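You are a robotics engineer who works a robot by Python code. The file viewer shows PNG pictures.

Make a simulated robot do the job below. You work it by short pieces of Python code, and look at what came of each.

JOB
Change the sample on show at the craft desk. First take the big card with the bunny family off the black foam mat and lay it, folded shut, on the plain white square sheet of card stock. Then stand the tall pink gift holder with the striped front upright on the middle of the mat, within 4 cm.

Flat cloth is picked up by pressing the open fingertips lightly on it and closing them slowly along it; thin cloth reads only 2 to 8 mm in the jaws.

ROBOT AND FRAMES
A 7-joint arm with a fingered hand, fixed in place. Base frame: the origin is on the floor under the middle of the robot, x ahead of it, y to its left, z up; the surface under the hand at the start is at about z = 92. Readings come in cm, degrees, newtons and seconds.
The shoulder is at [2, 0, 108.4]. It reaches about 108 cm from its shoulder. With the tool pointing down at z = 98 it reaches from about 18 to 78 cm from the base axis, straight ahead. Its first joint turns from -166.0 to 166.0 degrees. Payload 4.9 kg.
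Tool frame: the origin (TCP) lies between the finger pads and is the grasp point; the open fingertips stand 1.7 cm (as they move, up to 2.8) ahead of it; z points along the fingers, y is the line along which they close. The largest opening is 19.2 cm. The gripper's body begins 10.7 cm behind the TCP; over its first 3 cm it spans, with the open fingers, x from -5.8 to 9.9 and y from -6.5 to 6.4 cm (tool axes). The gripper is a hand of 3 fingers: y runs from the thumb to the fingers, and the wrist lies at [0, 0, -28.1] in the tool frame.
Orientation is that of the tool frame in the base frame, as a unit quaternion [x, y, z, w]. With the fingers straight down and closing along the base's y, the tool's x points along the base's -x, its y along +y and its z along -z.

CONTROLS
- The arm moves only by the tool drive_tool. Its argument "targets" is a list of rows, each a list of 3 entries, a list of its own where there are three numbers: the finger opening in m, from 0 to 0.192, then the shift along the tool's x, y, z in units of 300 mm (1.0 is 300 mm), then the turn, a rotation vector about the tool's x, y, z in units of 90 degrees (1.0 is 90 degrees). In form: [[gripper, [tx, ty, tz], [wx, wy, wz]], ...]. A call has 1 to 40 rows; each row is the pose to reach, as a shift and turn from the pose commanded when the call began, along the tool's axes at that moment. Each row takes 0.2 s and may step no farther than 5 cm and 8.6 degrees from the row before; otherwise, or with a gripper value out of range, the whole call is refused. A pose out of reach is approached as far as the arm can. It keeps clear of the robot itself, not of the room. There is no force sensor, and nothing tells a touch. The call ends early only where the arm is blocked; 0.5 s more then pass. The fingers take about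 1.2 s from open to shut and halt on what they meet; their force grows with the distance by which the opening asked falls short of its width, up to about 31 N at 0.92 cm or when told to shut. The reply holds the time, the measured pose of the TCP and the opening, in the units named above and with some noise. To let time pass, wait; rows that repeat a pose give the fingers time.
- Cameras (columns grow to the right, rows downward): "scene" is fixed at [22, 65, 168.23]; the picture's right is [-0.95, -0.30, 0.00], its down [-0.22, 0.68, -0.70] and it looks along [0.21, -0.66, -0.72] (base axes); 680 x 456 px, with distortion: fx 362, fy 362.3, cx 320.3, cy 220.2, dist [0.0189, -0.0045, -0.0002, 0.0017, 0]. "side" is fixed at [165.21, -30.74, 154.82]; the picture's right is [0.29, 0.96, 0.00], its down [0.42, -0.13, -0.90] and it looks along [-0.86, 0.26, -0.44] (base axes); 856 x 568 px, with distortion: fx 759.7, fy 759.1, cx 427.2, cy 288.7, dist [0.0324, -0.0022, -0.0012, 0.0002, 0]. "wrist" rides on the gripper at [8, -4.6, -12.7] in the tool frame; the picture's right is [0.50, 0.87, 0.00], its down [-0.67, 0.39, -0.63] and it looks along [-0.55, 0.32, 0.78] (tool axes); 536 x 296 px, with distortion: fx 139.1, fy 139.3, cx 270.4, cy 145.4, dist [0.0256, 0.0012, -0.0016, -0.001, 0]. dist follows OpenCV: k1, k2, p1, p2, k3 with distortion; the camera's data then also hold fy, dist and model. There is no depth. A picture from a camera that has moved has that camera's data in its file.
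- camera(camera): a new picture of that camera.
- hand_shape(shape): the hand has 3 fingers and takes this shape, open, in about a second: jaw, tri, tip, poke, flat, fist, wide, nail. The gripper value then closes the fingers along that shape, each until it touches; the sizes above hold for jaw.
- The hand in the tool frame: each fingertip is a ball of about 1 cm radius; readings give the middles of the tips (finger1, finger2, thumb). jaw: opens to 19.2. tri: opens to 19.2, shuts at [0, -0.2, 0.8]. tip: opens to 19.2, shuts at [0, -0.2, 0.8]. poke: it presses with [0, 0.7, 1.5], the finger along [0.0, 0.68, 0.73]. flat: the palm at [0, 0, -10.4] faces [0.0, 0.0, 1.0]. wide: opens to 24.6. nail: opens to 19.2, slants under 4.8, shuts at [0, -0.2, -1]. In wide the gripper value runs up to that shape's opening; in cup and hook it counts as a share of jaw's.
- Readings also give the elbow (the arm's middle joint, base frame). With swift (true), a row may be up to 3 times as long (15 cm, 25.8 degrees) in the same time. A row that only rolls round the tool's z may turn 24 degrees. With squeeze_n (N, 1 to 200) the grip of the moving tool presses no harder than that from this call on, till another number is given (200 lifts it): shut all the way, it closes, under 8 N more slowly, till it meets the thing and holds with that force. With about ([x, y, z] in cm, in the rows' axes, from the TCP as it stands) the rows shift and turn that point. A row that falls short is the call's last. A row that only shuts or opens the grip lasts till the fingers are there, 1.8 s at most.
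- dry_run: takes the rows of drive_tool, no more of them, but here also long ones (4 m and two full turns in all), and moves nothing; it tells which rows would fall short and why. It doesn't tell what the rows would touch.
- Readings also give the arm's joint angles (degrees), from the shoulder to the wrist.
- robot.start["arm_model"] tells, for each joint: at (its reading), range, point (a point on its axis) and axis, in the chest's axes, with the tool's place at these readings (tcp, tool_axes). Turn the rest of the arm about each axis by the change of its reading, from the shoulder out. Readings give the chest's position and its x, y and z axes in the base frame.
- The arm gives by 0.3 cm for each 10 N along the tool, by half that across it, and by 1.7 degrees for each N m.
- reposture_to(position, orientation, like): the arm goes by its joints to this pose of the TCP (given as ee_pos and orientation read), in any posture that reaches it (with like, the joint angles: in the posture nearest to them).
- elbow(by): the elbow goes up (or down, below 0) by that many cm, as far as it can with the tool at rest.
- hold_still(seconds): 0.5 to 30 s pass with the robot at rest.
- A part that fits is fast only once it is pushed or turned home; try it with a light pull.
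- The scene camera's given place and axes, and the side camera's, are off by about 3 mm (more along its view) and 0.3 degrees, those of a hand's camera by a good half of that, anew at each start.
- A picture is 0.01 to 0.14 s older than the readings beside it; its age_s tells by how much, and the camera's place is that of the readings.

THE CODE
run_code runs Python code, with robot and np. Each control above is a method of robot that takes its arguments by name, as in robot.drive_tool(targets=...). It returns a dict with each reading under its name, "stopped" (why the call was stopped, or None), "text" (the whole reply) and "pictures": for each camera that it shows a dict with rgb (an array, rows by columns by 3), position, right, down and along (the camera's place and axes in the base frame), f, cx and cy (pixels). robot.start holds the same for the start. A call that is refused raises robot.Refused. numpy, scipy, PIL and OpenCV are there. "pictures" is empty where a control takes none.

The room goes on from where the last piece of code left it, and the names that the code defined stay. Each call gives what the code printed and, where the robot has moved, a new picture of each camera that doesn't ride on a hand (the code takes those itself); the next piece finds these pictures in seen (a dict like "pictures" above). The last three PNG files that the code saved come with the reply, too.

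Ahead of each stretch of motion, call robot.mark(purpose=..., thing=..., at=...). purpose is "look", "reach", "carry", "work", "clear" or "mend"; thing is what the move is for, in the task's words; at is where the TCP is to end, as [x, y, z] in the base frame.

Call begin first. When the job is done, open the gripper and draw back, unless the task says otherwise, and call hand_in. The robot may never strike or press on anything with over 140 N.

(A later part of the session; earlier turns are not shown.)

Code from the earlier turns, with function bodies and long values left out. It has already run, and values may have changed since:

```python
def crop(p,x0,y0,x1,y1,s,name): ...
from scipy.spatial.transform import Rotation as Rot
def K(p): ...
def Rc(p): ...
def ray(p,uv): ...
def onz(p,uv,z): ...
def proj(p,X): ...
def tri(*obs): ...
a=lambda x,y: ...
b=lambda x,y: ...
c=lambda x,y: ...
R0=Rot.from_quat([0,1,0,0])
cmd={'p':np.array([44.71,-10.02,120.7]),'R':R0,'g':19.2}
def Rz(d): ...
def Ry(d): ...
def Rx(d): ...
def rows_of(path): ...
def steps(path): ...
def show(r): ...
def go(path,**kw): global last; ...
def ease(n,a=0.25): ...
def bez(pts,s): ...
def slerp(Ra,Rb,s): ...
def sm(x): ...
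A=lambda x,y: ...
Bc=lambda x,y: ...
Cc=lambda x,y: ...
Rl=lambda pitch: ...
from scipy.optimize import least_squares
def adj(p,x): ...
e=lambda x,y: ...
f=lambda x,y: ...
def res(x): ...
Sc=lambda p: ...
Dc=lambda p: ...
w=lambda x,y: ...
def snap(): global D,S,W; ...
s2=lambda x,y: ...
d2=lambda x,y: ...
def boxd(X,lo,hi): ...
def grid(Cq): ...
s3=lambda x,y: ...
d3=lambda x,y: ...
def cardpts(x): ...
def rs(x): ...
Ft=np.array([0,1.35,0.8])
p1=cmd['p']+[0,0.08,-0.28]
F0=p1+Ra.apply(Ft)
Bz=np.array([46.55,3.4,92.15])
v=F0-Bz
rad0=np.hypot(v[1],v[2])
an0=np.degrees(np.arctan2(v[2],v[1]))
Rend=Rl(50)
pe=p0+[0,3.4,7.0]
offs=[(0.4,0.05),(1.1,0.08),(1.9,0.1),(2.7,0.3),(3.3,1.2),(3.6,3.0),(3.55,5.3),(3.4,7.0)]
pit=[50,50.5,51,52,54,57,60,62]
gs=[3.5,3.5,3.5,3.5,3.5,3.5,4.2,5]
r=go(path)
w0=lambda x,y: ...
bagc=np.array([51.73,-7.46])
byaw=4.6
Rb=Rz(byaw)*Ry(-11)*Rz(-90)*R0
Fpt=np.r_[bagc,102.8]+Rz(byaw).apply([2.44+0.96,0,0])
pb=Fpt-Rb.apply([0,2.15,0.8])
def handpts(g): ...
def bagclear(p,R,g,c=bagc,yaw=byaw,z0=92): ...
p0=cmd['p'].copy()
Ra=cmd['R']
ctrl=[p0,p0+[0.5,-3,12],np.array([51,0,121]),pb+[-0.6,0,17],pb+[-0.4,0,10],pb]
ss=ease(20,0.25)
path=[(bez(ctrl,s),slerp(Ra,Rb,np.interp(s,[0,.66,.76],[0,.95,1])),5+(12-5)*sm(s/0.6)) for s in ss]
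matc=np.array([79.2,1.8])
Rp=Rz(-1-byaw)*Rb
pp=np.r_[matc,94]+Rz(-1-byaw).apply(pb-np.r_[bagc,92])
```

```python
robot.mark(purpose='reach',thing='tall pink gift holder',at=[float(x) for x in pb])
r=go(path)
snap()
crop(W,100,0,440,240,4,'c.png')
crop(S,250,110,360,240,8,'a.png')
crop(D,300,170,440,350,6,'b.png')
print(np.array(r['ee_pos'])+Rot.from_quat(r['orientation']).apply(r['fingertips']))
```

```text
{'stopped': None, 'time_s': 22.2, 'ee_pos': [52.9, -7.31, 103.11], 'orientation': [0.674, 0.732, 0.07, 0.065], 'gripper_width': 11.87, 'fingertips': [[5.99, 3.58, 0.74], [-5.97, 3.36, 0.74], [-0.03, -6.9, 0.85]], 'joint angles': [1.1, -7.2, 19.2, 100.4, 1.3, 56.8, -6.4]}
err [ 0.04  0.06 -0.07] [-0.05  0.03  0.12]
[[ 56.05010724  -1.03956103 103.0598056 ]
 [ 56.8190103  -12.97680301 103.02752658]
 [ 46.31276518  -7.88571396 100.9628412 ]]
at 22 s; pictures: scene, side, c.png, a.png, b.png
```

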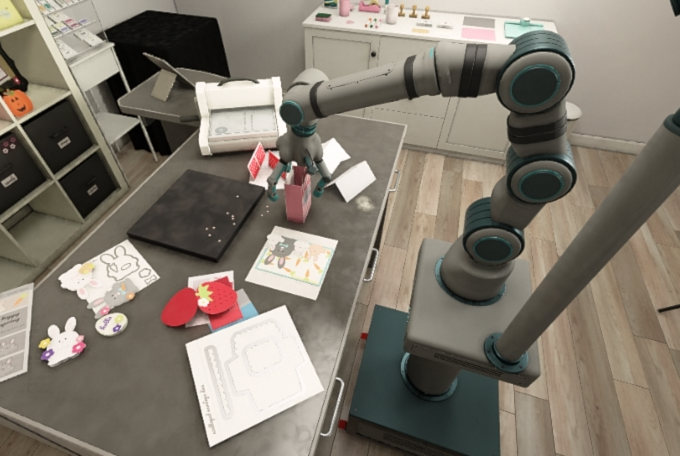

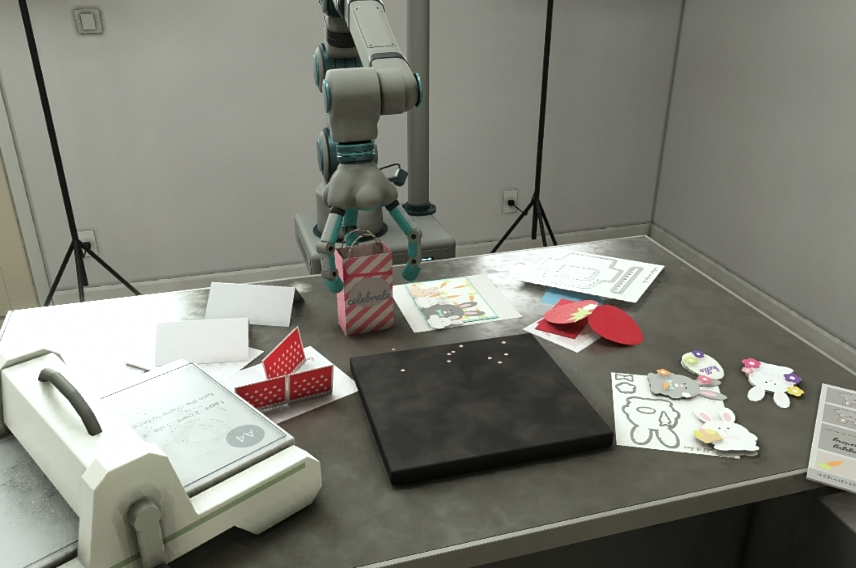

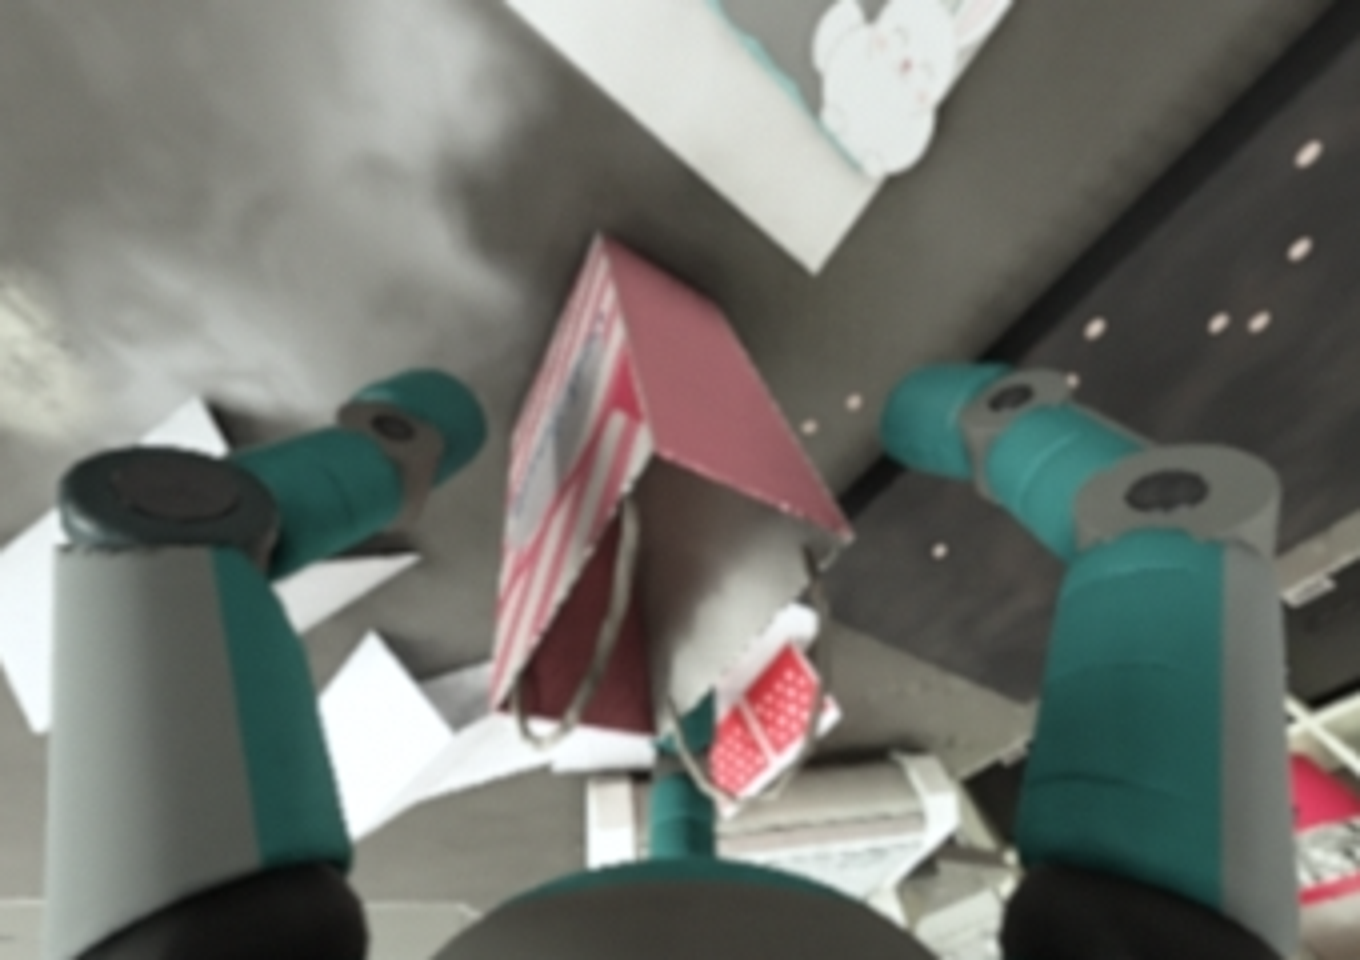

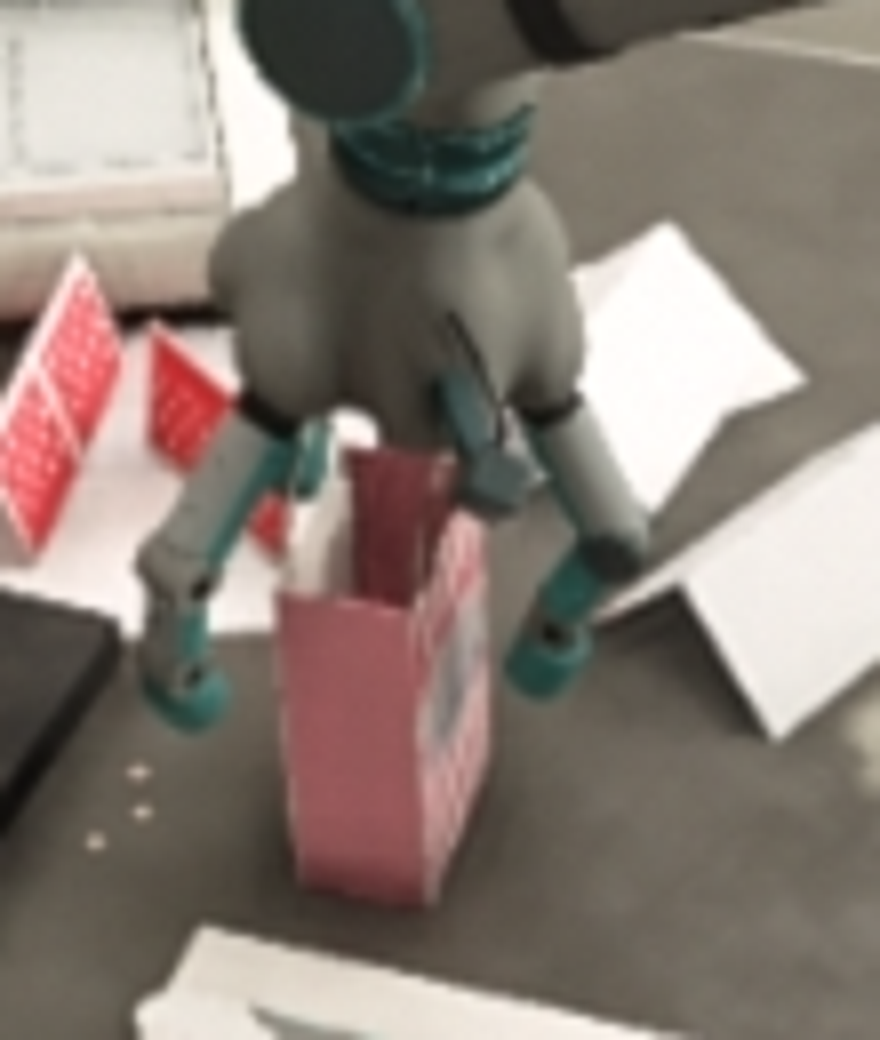

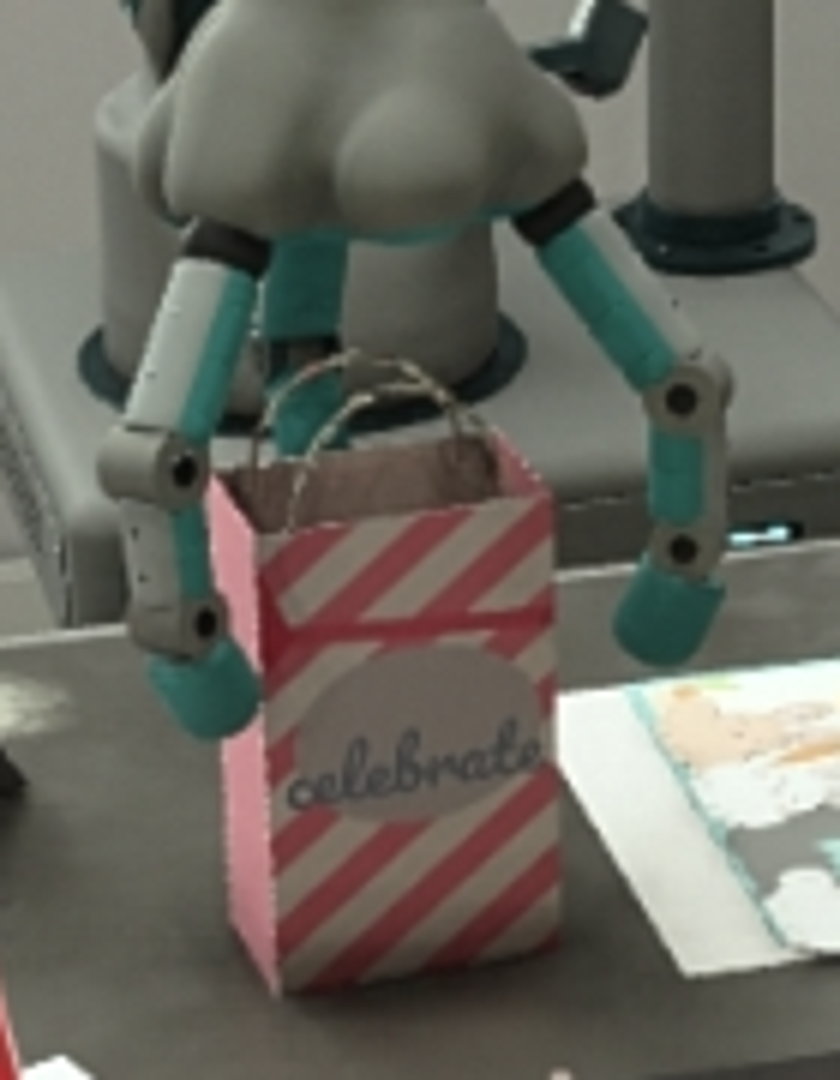

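```python
Rm=Rot.from_quat(r['orientation']);pm=np.array(r['ee_pos'])
cs=np.array([onz(W,w0(*uv),106.15) for uv in [(655,452),(853,536),(655,738),(492,711)]])
print(cs.round(2),cs.mean(0));loc=Rm.inv().apply(cs-pm);print(loc.round(2))
if abs(loc[:,0].mean())<0.45:
    r=go([(cmd['p'],cmd['R'],0)],squeeze_n=7)
    snap()
    crop(W,100,0,440,240,4,'c.png')
    crop(S,250,110,360,240,8,'a.png')
    crop(D,300,170,440,350,6,'b.png')
```

```text
[[ 49.17  -3.69 106.15]
 [ 54.06  -3.29 106.15]
 [ 54.45 -11.78 106.15]
 [ 49.63 -12.08 106.15]] [ 51.82632486  -7.71139031 106.15      ]
[[ 3.91 -2.78 -3.64]
 [ 3.91  2.04 -2.7 ]
 [-4.59  1.73 -2.76]
 [-4.49 -3.01 -3.68]]
{'stopped': None, 'time_s': 24.3, 'ee_pos': [52.9, -7.31, 103.09], 'orientation': [0.674, 0.732, 0.071, 0.065], 'gripper_width': 7.02, 'fingertips': [[3.74, 2.36, 0.71], [-3.76, 2.28, 0.66], [-0.03, -4.39, 0.69]], 'joint angles': [1.1, -7.2, 19.2, 100.4, 1.3, 56.7, -6.5]}
err [ 0.04  0.06 -0.09] [ 0.04 -0.05  0.13]
at 24 s; pictures: scene, side, c.png, a.png, b.png
```

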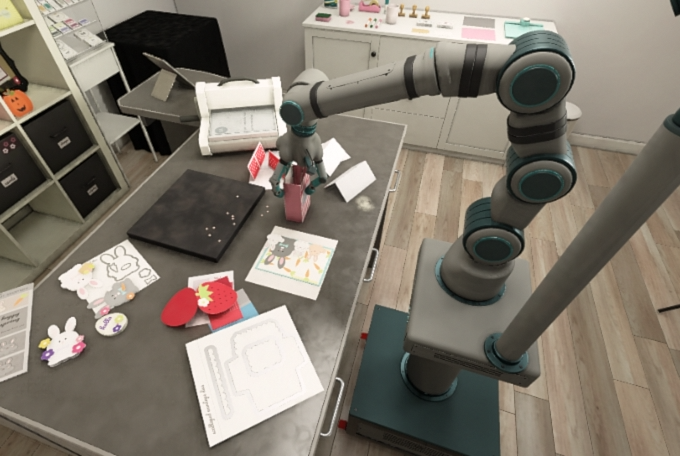

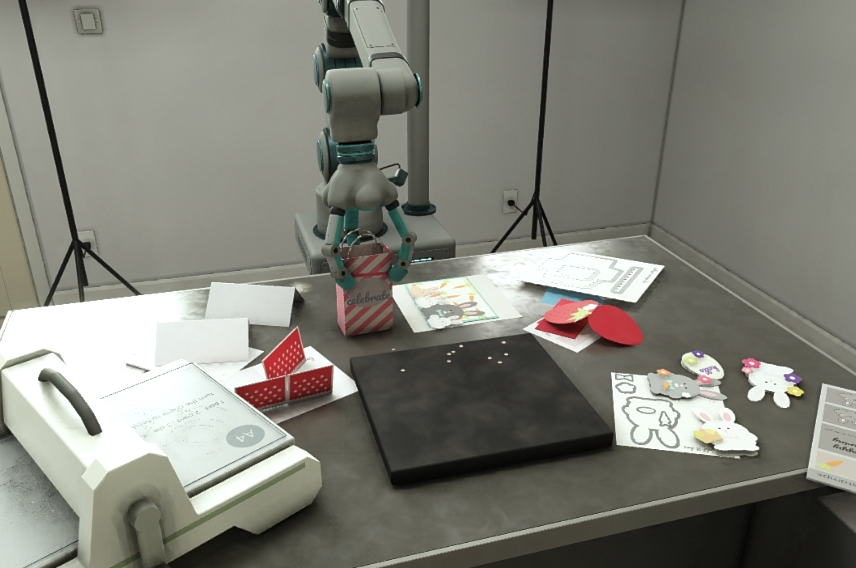

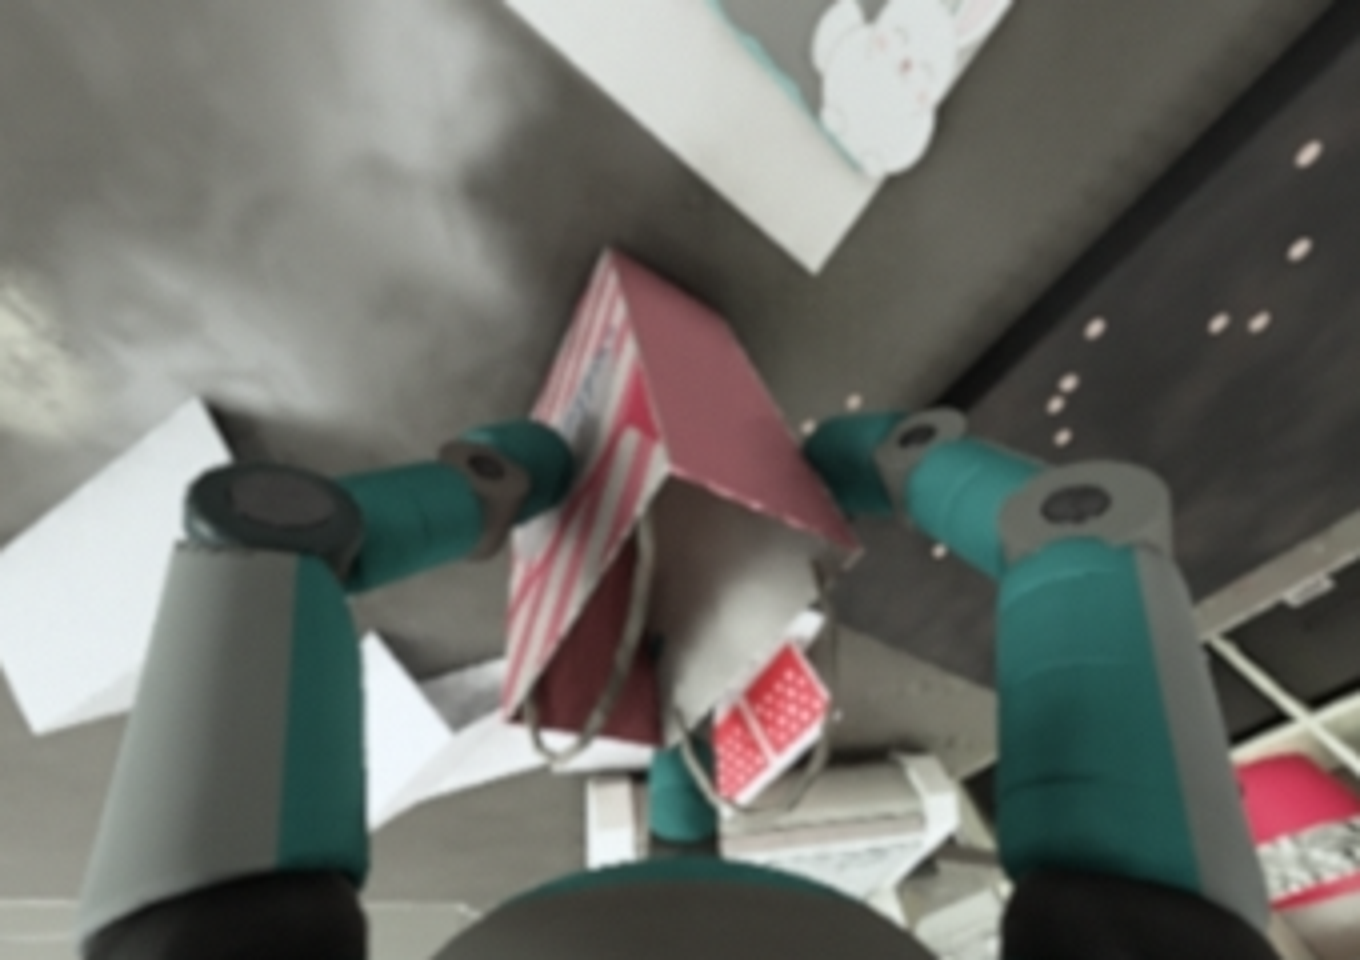

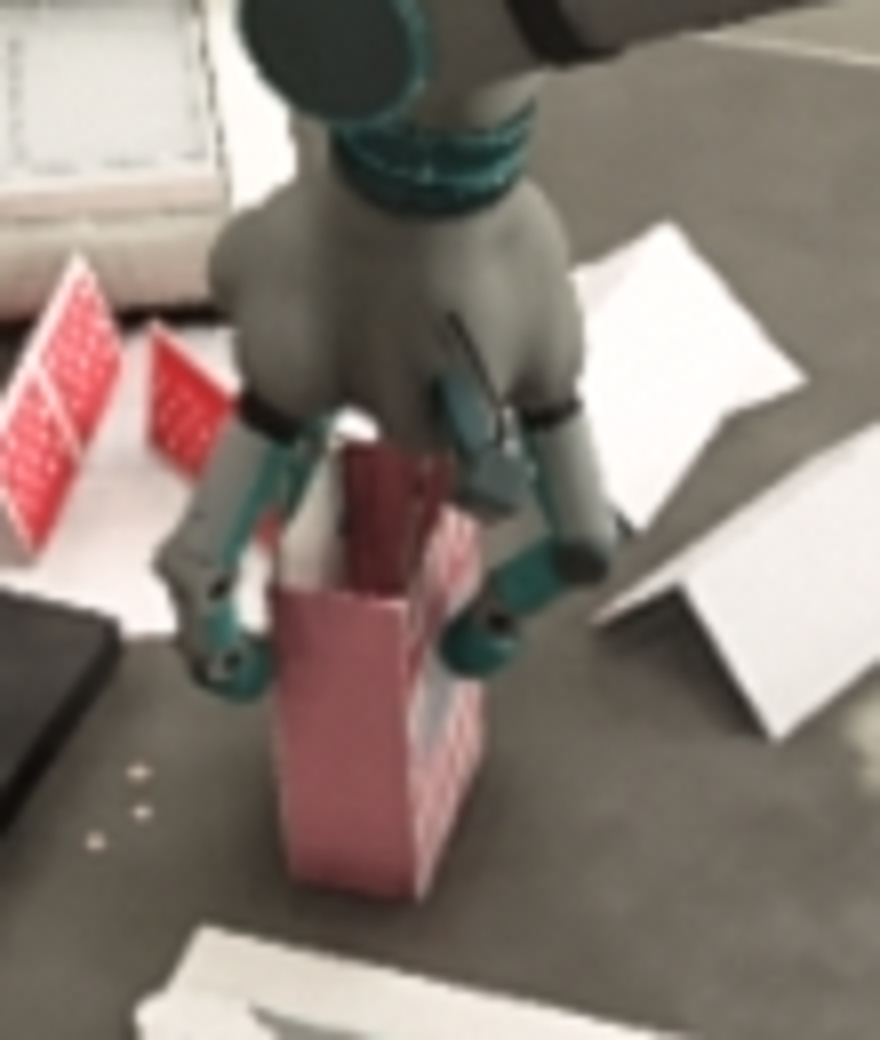

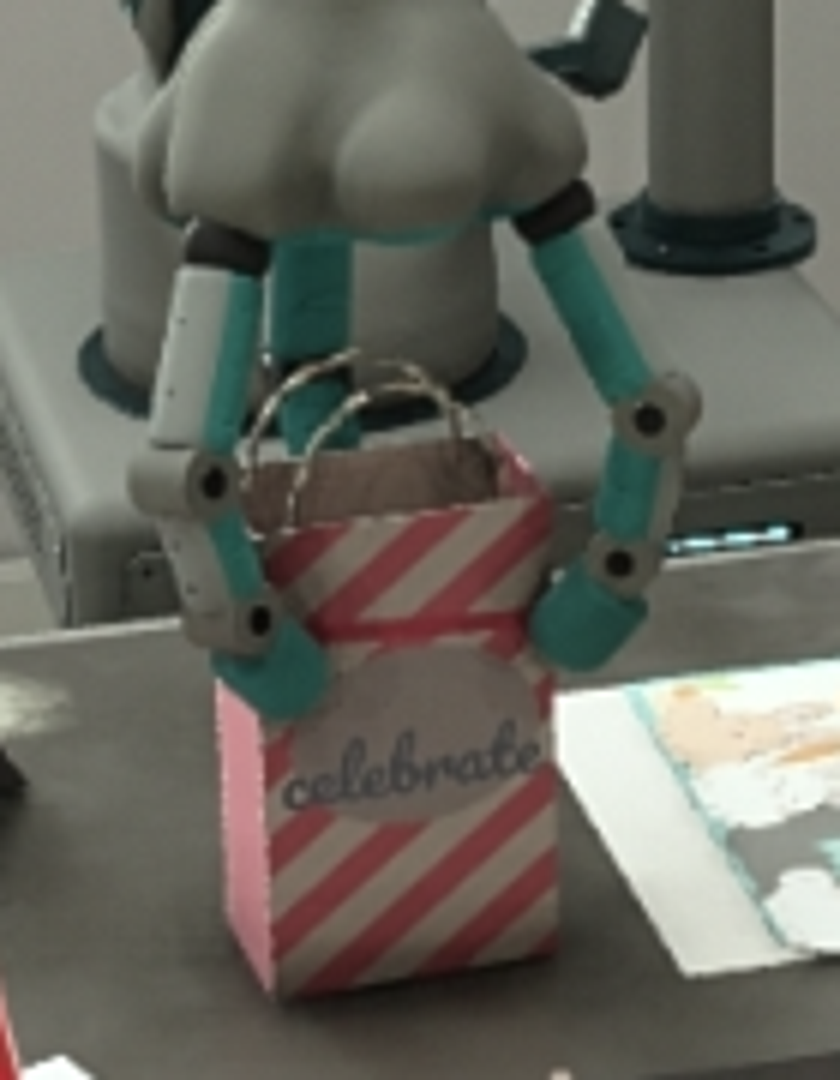

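```python
pp=np.r_[matc,94]+Rz(-1-byaw).apply(pb-np.r_[bagc+[0.3,-0.25],92]);print(pp)
robot.mark(purpose='carry',thing='tall pink gift holder',at=[float(x) for x in pp])
p0=cmd['p'].copy();Ra=cmd['R'];ph=pp+[0,0,1.6]
ctrl=[p0,p0+[0,0,9],np.array([66,-2,111]),ph+[-1,0,4.5],ph]
path=[(bez(ctrl,s),slerp(Ra,Rp,sm((s-0.15)/0.7)),0) for s in ease(15,0.3)]
print(steps(path));print([tuple(p.round(1)) for p,_,_ in path][:8])
t=robot.dry_run(targets=rows_of(path))['text'];print(t)
if t.startswith('every row'):
    r=go(path)
    snap()
    crop(W,100,0,440,240,4,'c.png')
    crop(S,120,100,280,270,6,'a.png')
    crop(D,340,200,630,500,4,'b.png')
```

```text
[ 80.06250872   2.05824088 105.17506241]
[3.59 1.02]
[(np.float64(52.9), np.float64(-7.4), np.float64(103.7)), (np.float64(53.1), np.float64(-7.3), np.float64(105.1)), (np.float64(54.0), np.float64(-6.9), np.float64(106.8)), (np.float64(55.7), np.float64(-6.3), np.float64(108.3)), (np.float64(58.1), np.float64(-5.3), np.float64(109.5)), (np.float64(61.1), np.float64(-4.2), np.float64(110.2)), (np.float64(64.4), np.float64(-3.0), np.float64(110.5)), (np.float64(67.8), np.float64(-1.8), np.float64(110.6))]
every row is in reach
fingertips at the last pose, as now bent (base frame): [[82.5, 5.9, 106.5], [82.4, -1.7, 106.5], [75.9, 2.2, 105.2]]
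{'stopped': None, 'time_s': 27.7, 'ee_pos': [80.18, 1.96, 106.64], 'orientation': [0.708, 0.699, 0.068, 0.069], 'gripper_width': 6.61, 'fingertips': [[3.39, 2.06, 0.62], [-3.43, 2.07, 0.57], [0.04, -4.25, 0.82]], 'joint angles': [-7.0, 50.7, 0.9, 35.4, -1.5, 82.1, 7.9]}
err [ 0.12 -0.1  -0.14] [-0.01 -0.12  0.27]
at 28 s; pictures: scene, side, c.png, a.png, b.png
```

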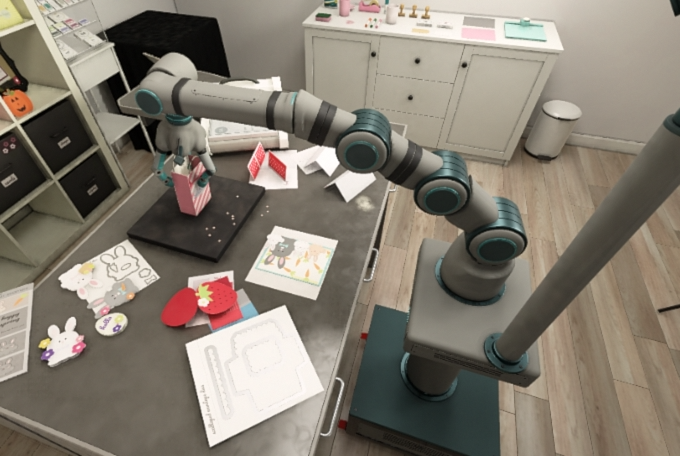

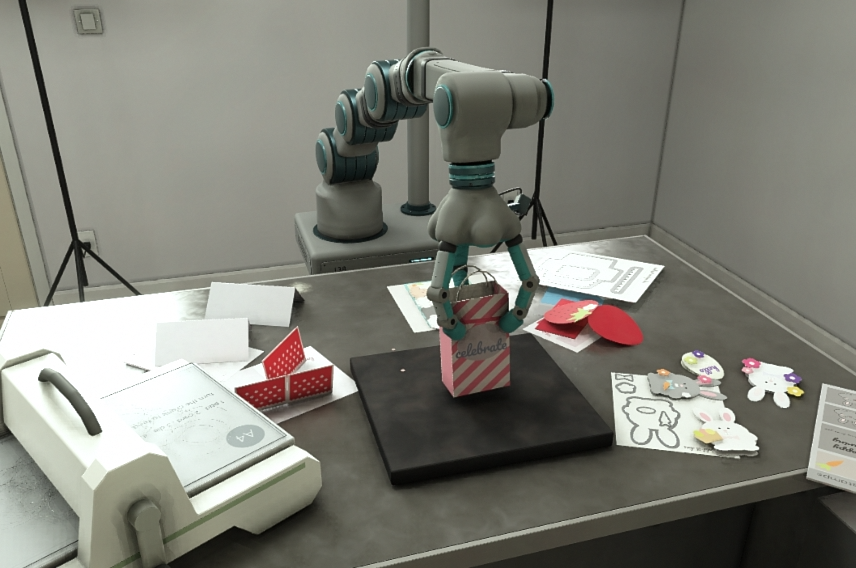

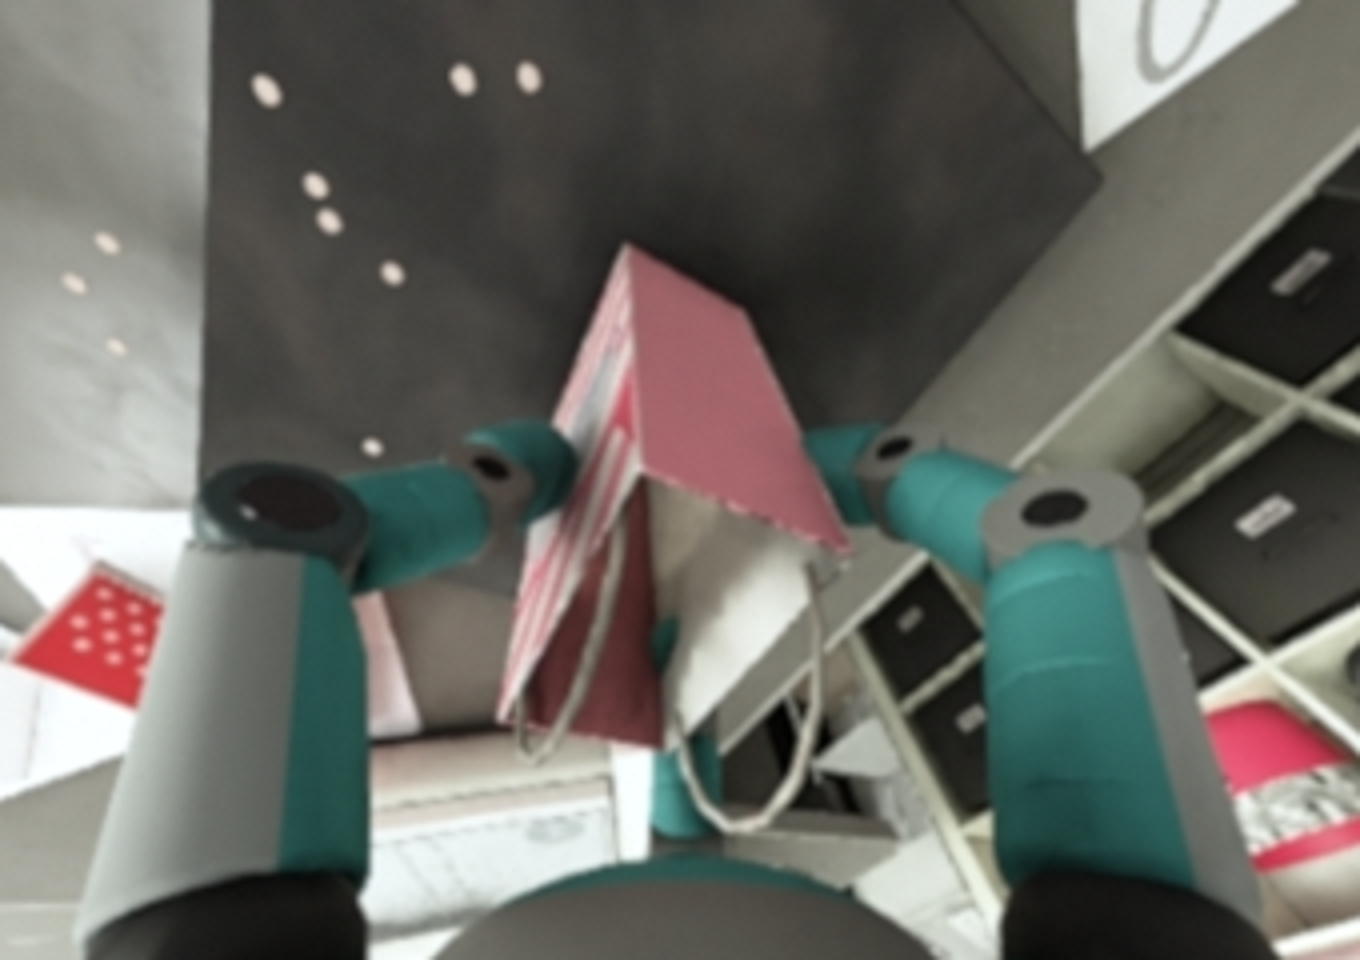

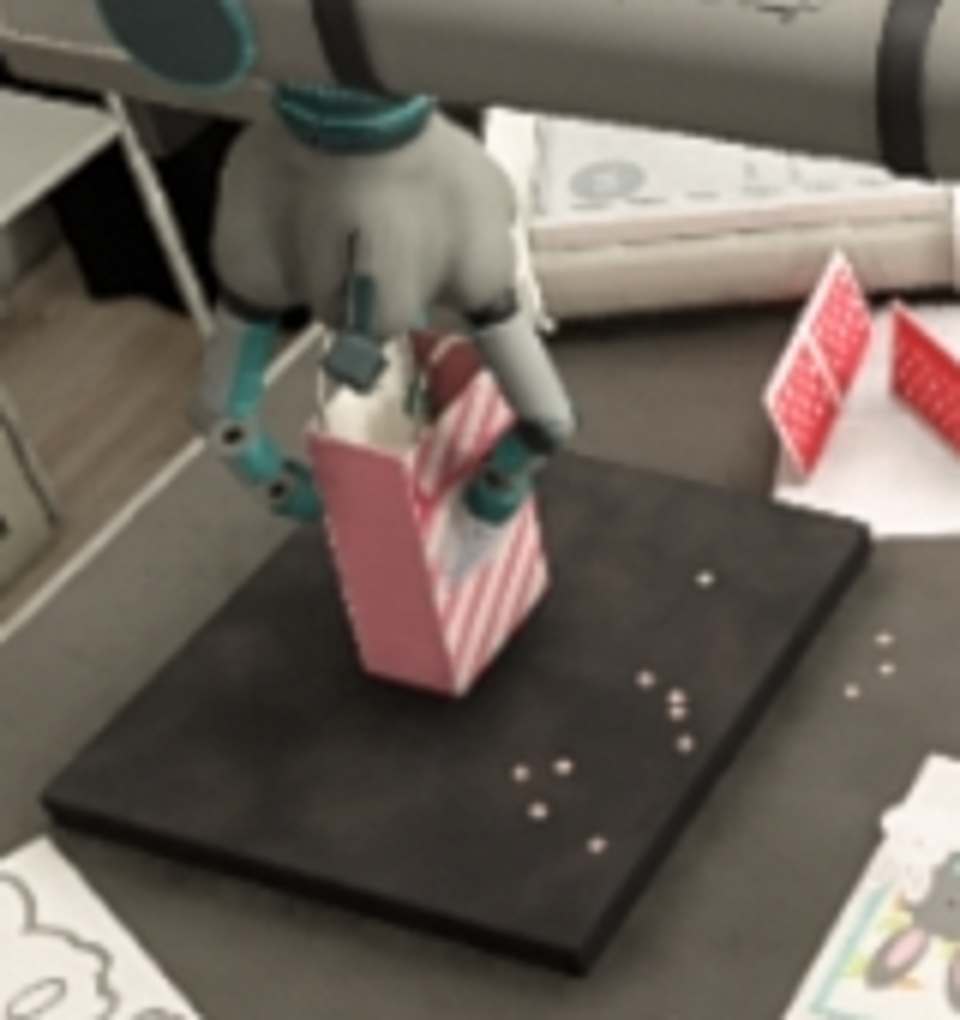

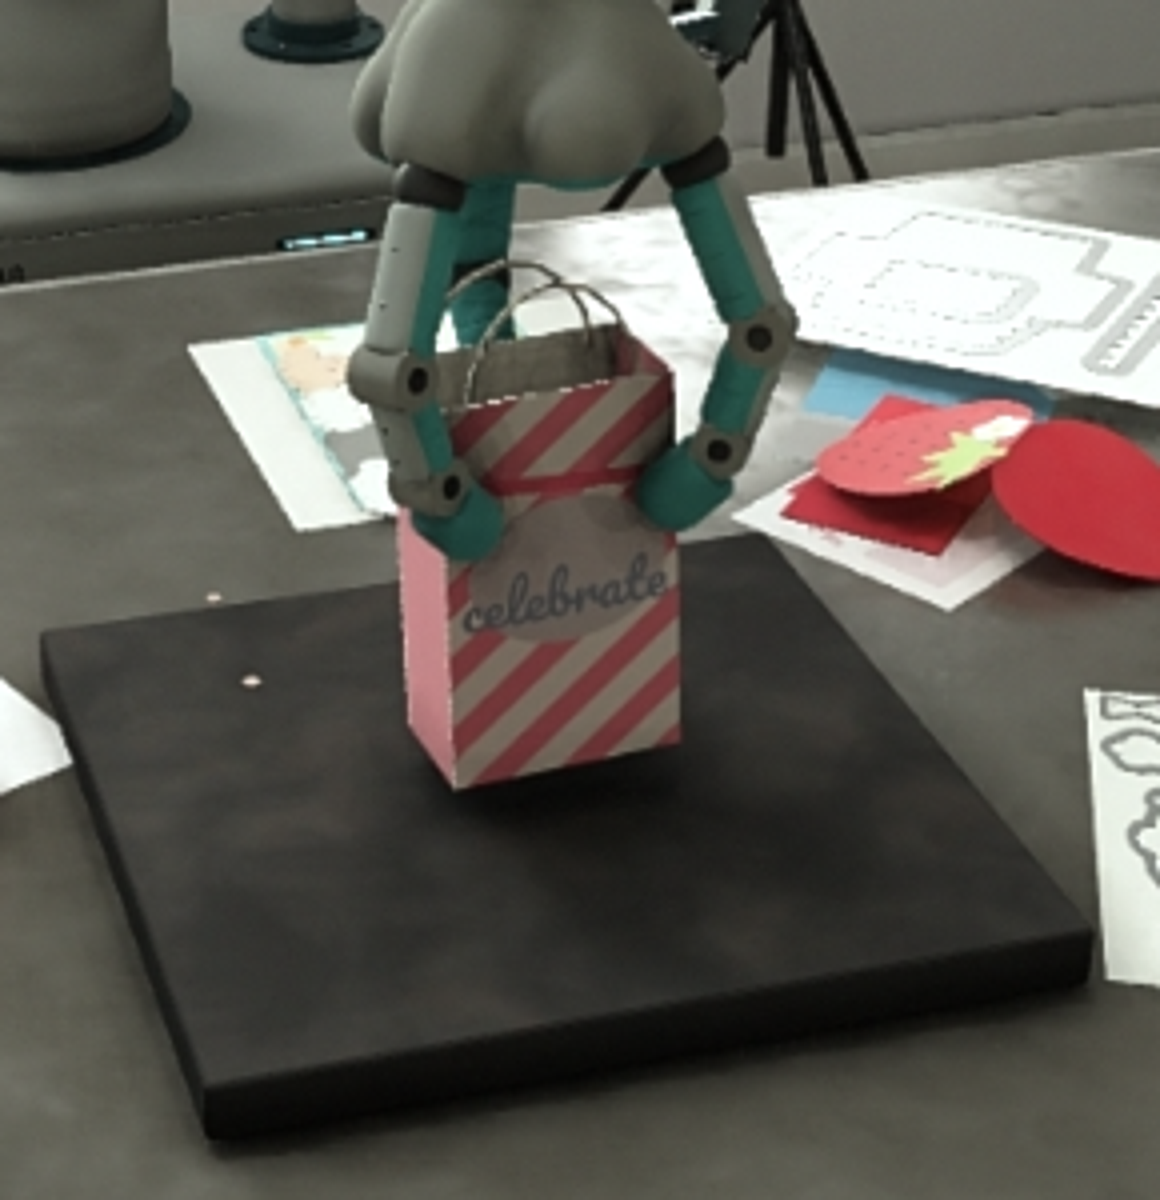

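```python
s4=lambda x,y:(120+x/6-.5,100+y/6-.5)
d4=lambda x,y:(340+x/4-.5,200+y/4-.5)
hx,hy,H=2.45,4.17,14.15
ob=[((-1,1,0),[(W,w0(626,241)),(S,s4(459,696))]),((1,1,0),[(W,w0(746,309)),(S,s4(364,672)),(D,d4(680,740))]),((1,-1,0),[(D,d4(457,790))]),((-1,-1,0),[(D,d4(409,724)),(S,s4(550,580))]),
((-1,1,1),[(W,w0(638,470)),(S,s4(406,457)),(D,d4(622,324))]),((1,1,1),[(W,w0(853,551)),(S,s4(308,434)),(D,d4(673,372))]),((1,-1,1),[(W,w0(664,749))]),((-1,-1,1),[(W,w0(498,720))])]
def bp(x,k): return x[:3]+Rot.from_rotvec(x[3:6],degrees=True).apply(np.array(k)*[hx,hy,H])
def rb(x): return np.concatenate([proj(p,bp(x,k))[0]-uv for k,o in ob for p,uv in o])
sb=least_squares(rb,[79,2,95.5,0,0,0]);print(sb.x.round(2),sb.fun.round(1))
for k,o in ob:
    print(k,bp(sb.x,k).round(2),tri(*o) if len(o)>1 else '')
print('mat corner',tri((W,w0(1103,180)),(S,s4(42,798)),(D,d4(1093,931))))
```

```text
[80.02  2.13 96.03  2.26 -4.02  1.04] [-0.  -0.3 -0.2 -0.7 -0.8 -0.1  0.1 -1.  -0.3  0.3 -0.7  0.  -0.2  0.2
 -0.7  0.5  0.1 -1.1 -0.4 -0.8 -1.6 -1.1  0.   0.6 -1.2 -1.4 -0.2 -0.6
  0.8 -0.4  0.5 -1.3]
(-1, 1, 0) [77.49  6.25 96.02] (array([77.59,  6.16, 95.63]), [0.01, 0.01])
(1, 1, 0) [82.38  6.33 96.37] (array([82.38,  6.44, 96.3 ]), [0.15, 0.18, 0.1])
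(1, -1, 0) [82.54 -2.   96.04] 
(-1, -1, 0) [77.65 -2.08 95.7 ] (array([77.57, -2.15, 95.76]), [0.14, 0.14])
(-1, 1, 1) [ 76.5    5.69 110.13] (array([ 76.54,   5.73, 109.99]), [0.17, 0.12, 0.18])
(1, 1, 1) [ 81.39   5.77 110.47] (array([ 81.22,   5.85, 110.3 ]), [0.21, 0.21, 0.03])
(1, -1, 1) [ 81.55  -2.56 110.15] 
(-1, -1, 1) [ 76.67  -2.65 109.8 ] 
mat corner (array([93.72, 16.44, 94.11]), [0.17, 0.18, 0.05])
at 28 s; pictures: none, as the robot has not moved
```

```python
Rbag=Rot.from_rotvec(sb.x[3:6],degrees=True);bot=np.array([sb.x[0],sb.x[1],95.88])
dR=Rz(0)*Rot.from_rotvec(-np.array([sb.x[3],sb.x[4]*0.9,sb.x[5]]),degrees=True)
Rd=dR*cmd['R']
tgt=np.array([78.9,1.8,94.05])
pd=tgt+dR.apply(cmd['p']-bot);print(pd,Rd.as_matrix().round(3))
p0=cmd['p'].copy();Ra=cmd['R']
down=[(p0+(pd-p0)*np.array([min(1,s/0.8),min(1,s/0.8),s]),slerp(Ra,Rd,s/0.9),0) for s in ease(5,0.4)]
Rout=Ry(-9)*Rd;pout=np.array([73.5,1.8,119.0])
out=[(bez([pd,pd+[-0.6,0,8],pout],s),slerp(Rd,Rout,min(1,s*1.3)),14) for s in ease(8,0.3)]
print(steps(down+out))
for p,R,g in out: print(p.round(1),bagclear(p,R,g,tgt[:2],0,94.05))
print(robot.dry_run(targets=rows_of(down+out))['text'])
```

```text
[ 79.63665592   2.152483   104.91473099] [[ 0.034  0.991  0.128]
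 [ 0.999 -0.029 -0.045]
 [-0.041  0.129 -0.991]]
[2.5  1.87]
[ 79.6   2.2 105.7] 1.2
[ 79.3   2.1 107.8] 1.9
[ 78.7   2.1 110.1] 2.4
[ 77.8   2.1 112.4] 2.7
[ 76.7   2.  114.6] 3.7
[ 75.3   1.9 116.7] 5.2
[ 74.    1.8 118.4] 6.5
[ 73.5   1.8 119. ] 7.1
every row is in reach
fingertips at the last pose, as now bent (base frame): [[75.8, 5.2, 118.9], [75.6, -1.6, 119.1], [69.6, 1.9, 117.0]]
at 28 s; pictures: scene, side
```

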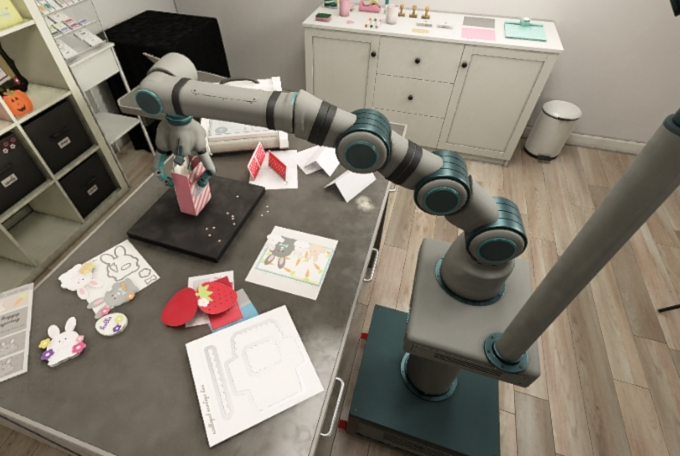

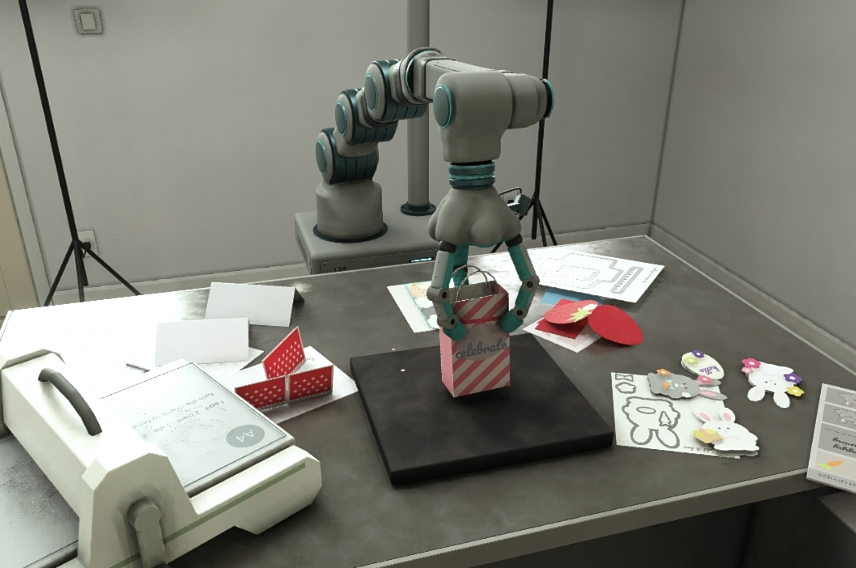

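```python
r=go(down)
snap()
crop(W,100,0,440,240,4,'c.png')
crop(S,120,100,280,270,6,'a.png')
crop(D,340,200,630,500,4,'b.png')
for k in [(-1,1,0),(1,1,0),(1,-1,0),(-1,-1,0)]:
    X=bp(np.r_[tgt,0,0,0],k);print(k,((proj(S,X)+.5-[120,100])*6).round(),((proj(D,X)+.5-[340,200])*4).round(),((proj(W,X)+.5-[100,0])*4).round())
```

```text
{'stopped': None, 'time_s': 29.0, 'ee_pos': [79.72, 2.14, 104.95], 'orientation': [0.717, 0.694, 0.029, 0.063], 'gripper_width': 6.6, 'fingertips': [[3.39, 2.06, 0.62], [-3.43, 2.08, 0.73], [0.07, -4.12, 0.8]], 'joint angles': [-8.0, 56.4, -1.1, 30.7, -3.8, 87.1, 9.8]}
err [ 0.08 -0.01  0.04] [-0.28 -0.06 -0.07]
(-1, 1, 0) [[491. 722.]] [[605. 712.]] [[622. 235.]]
(1, 1, 0) [[401. 700.]] [[655. 783.]] [[739. 303.]]
(1, -1, 0) [[491. 589.]] [[432. 821.]] [[646. 471.]]
(-1, -1, 0) [[577. 609.]] [[390. 747.]] [[546. 431.]]
at 29 s; pictures: scene, side, c.png, a.png, b.png
```

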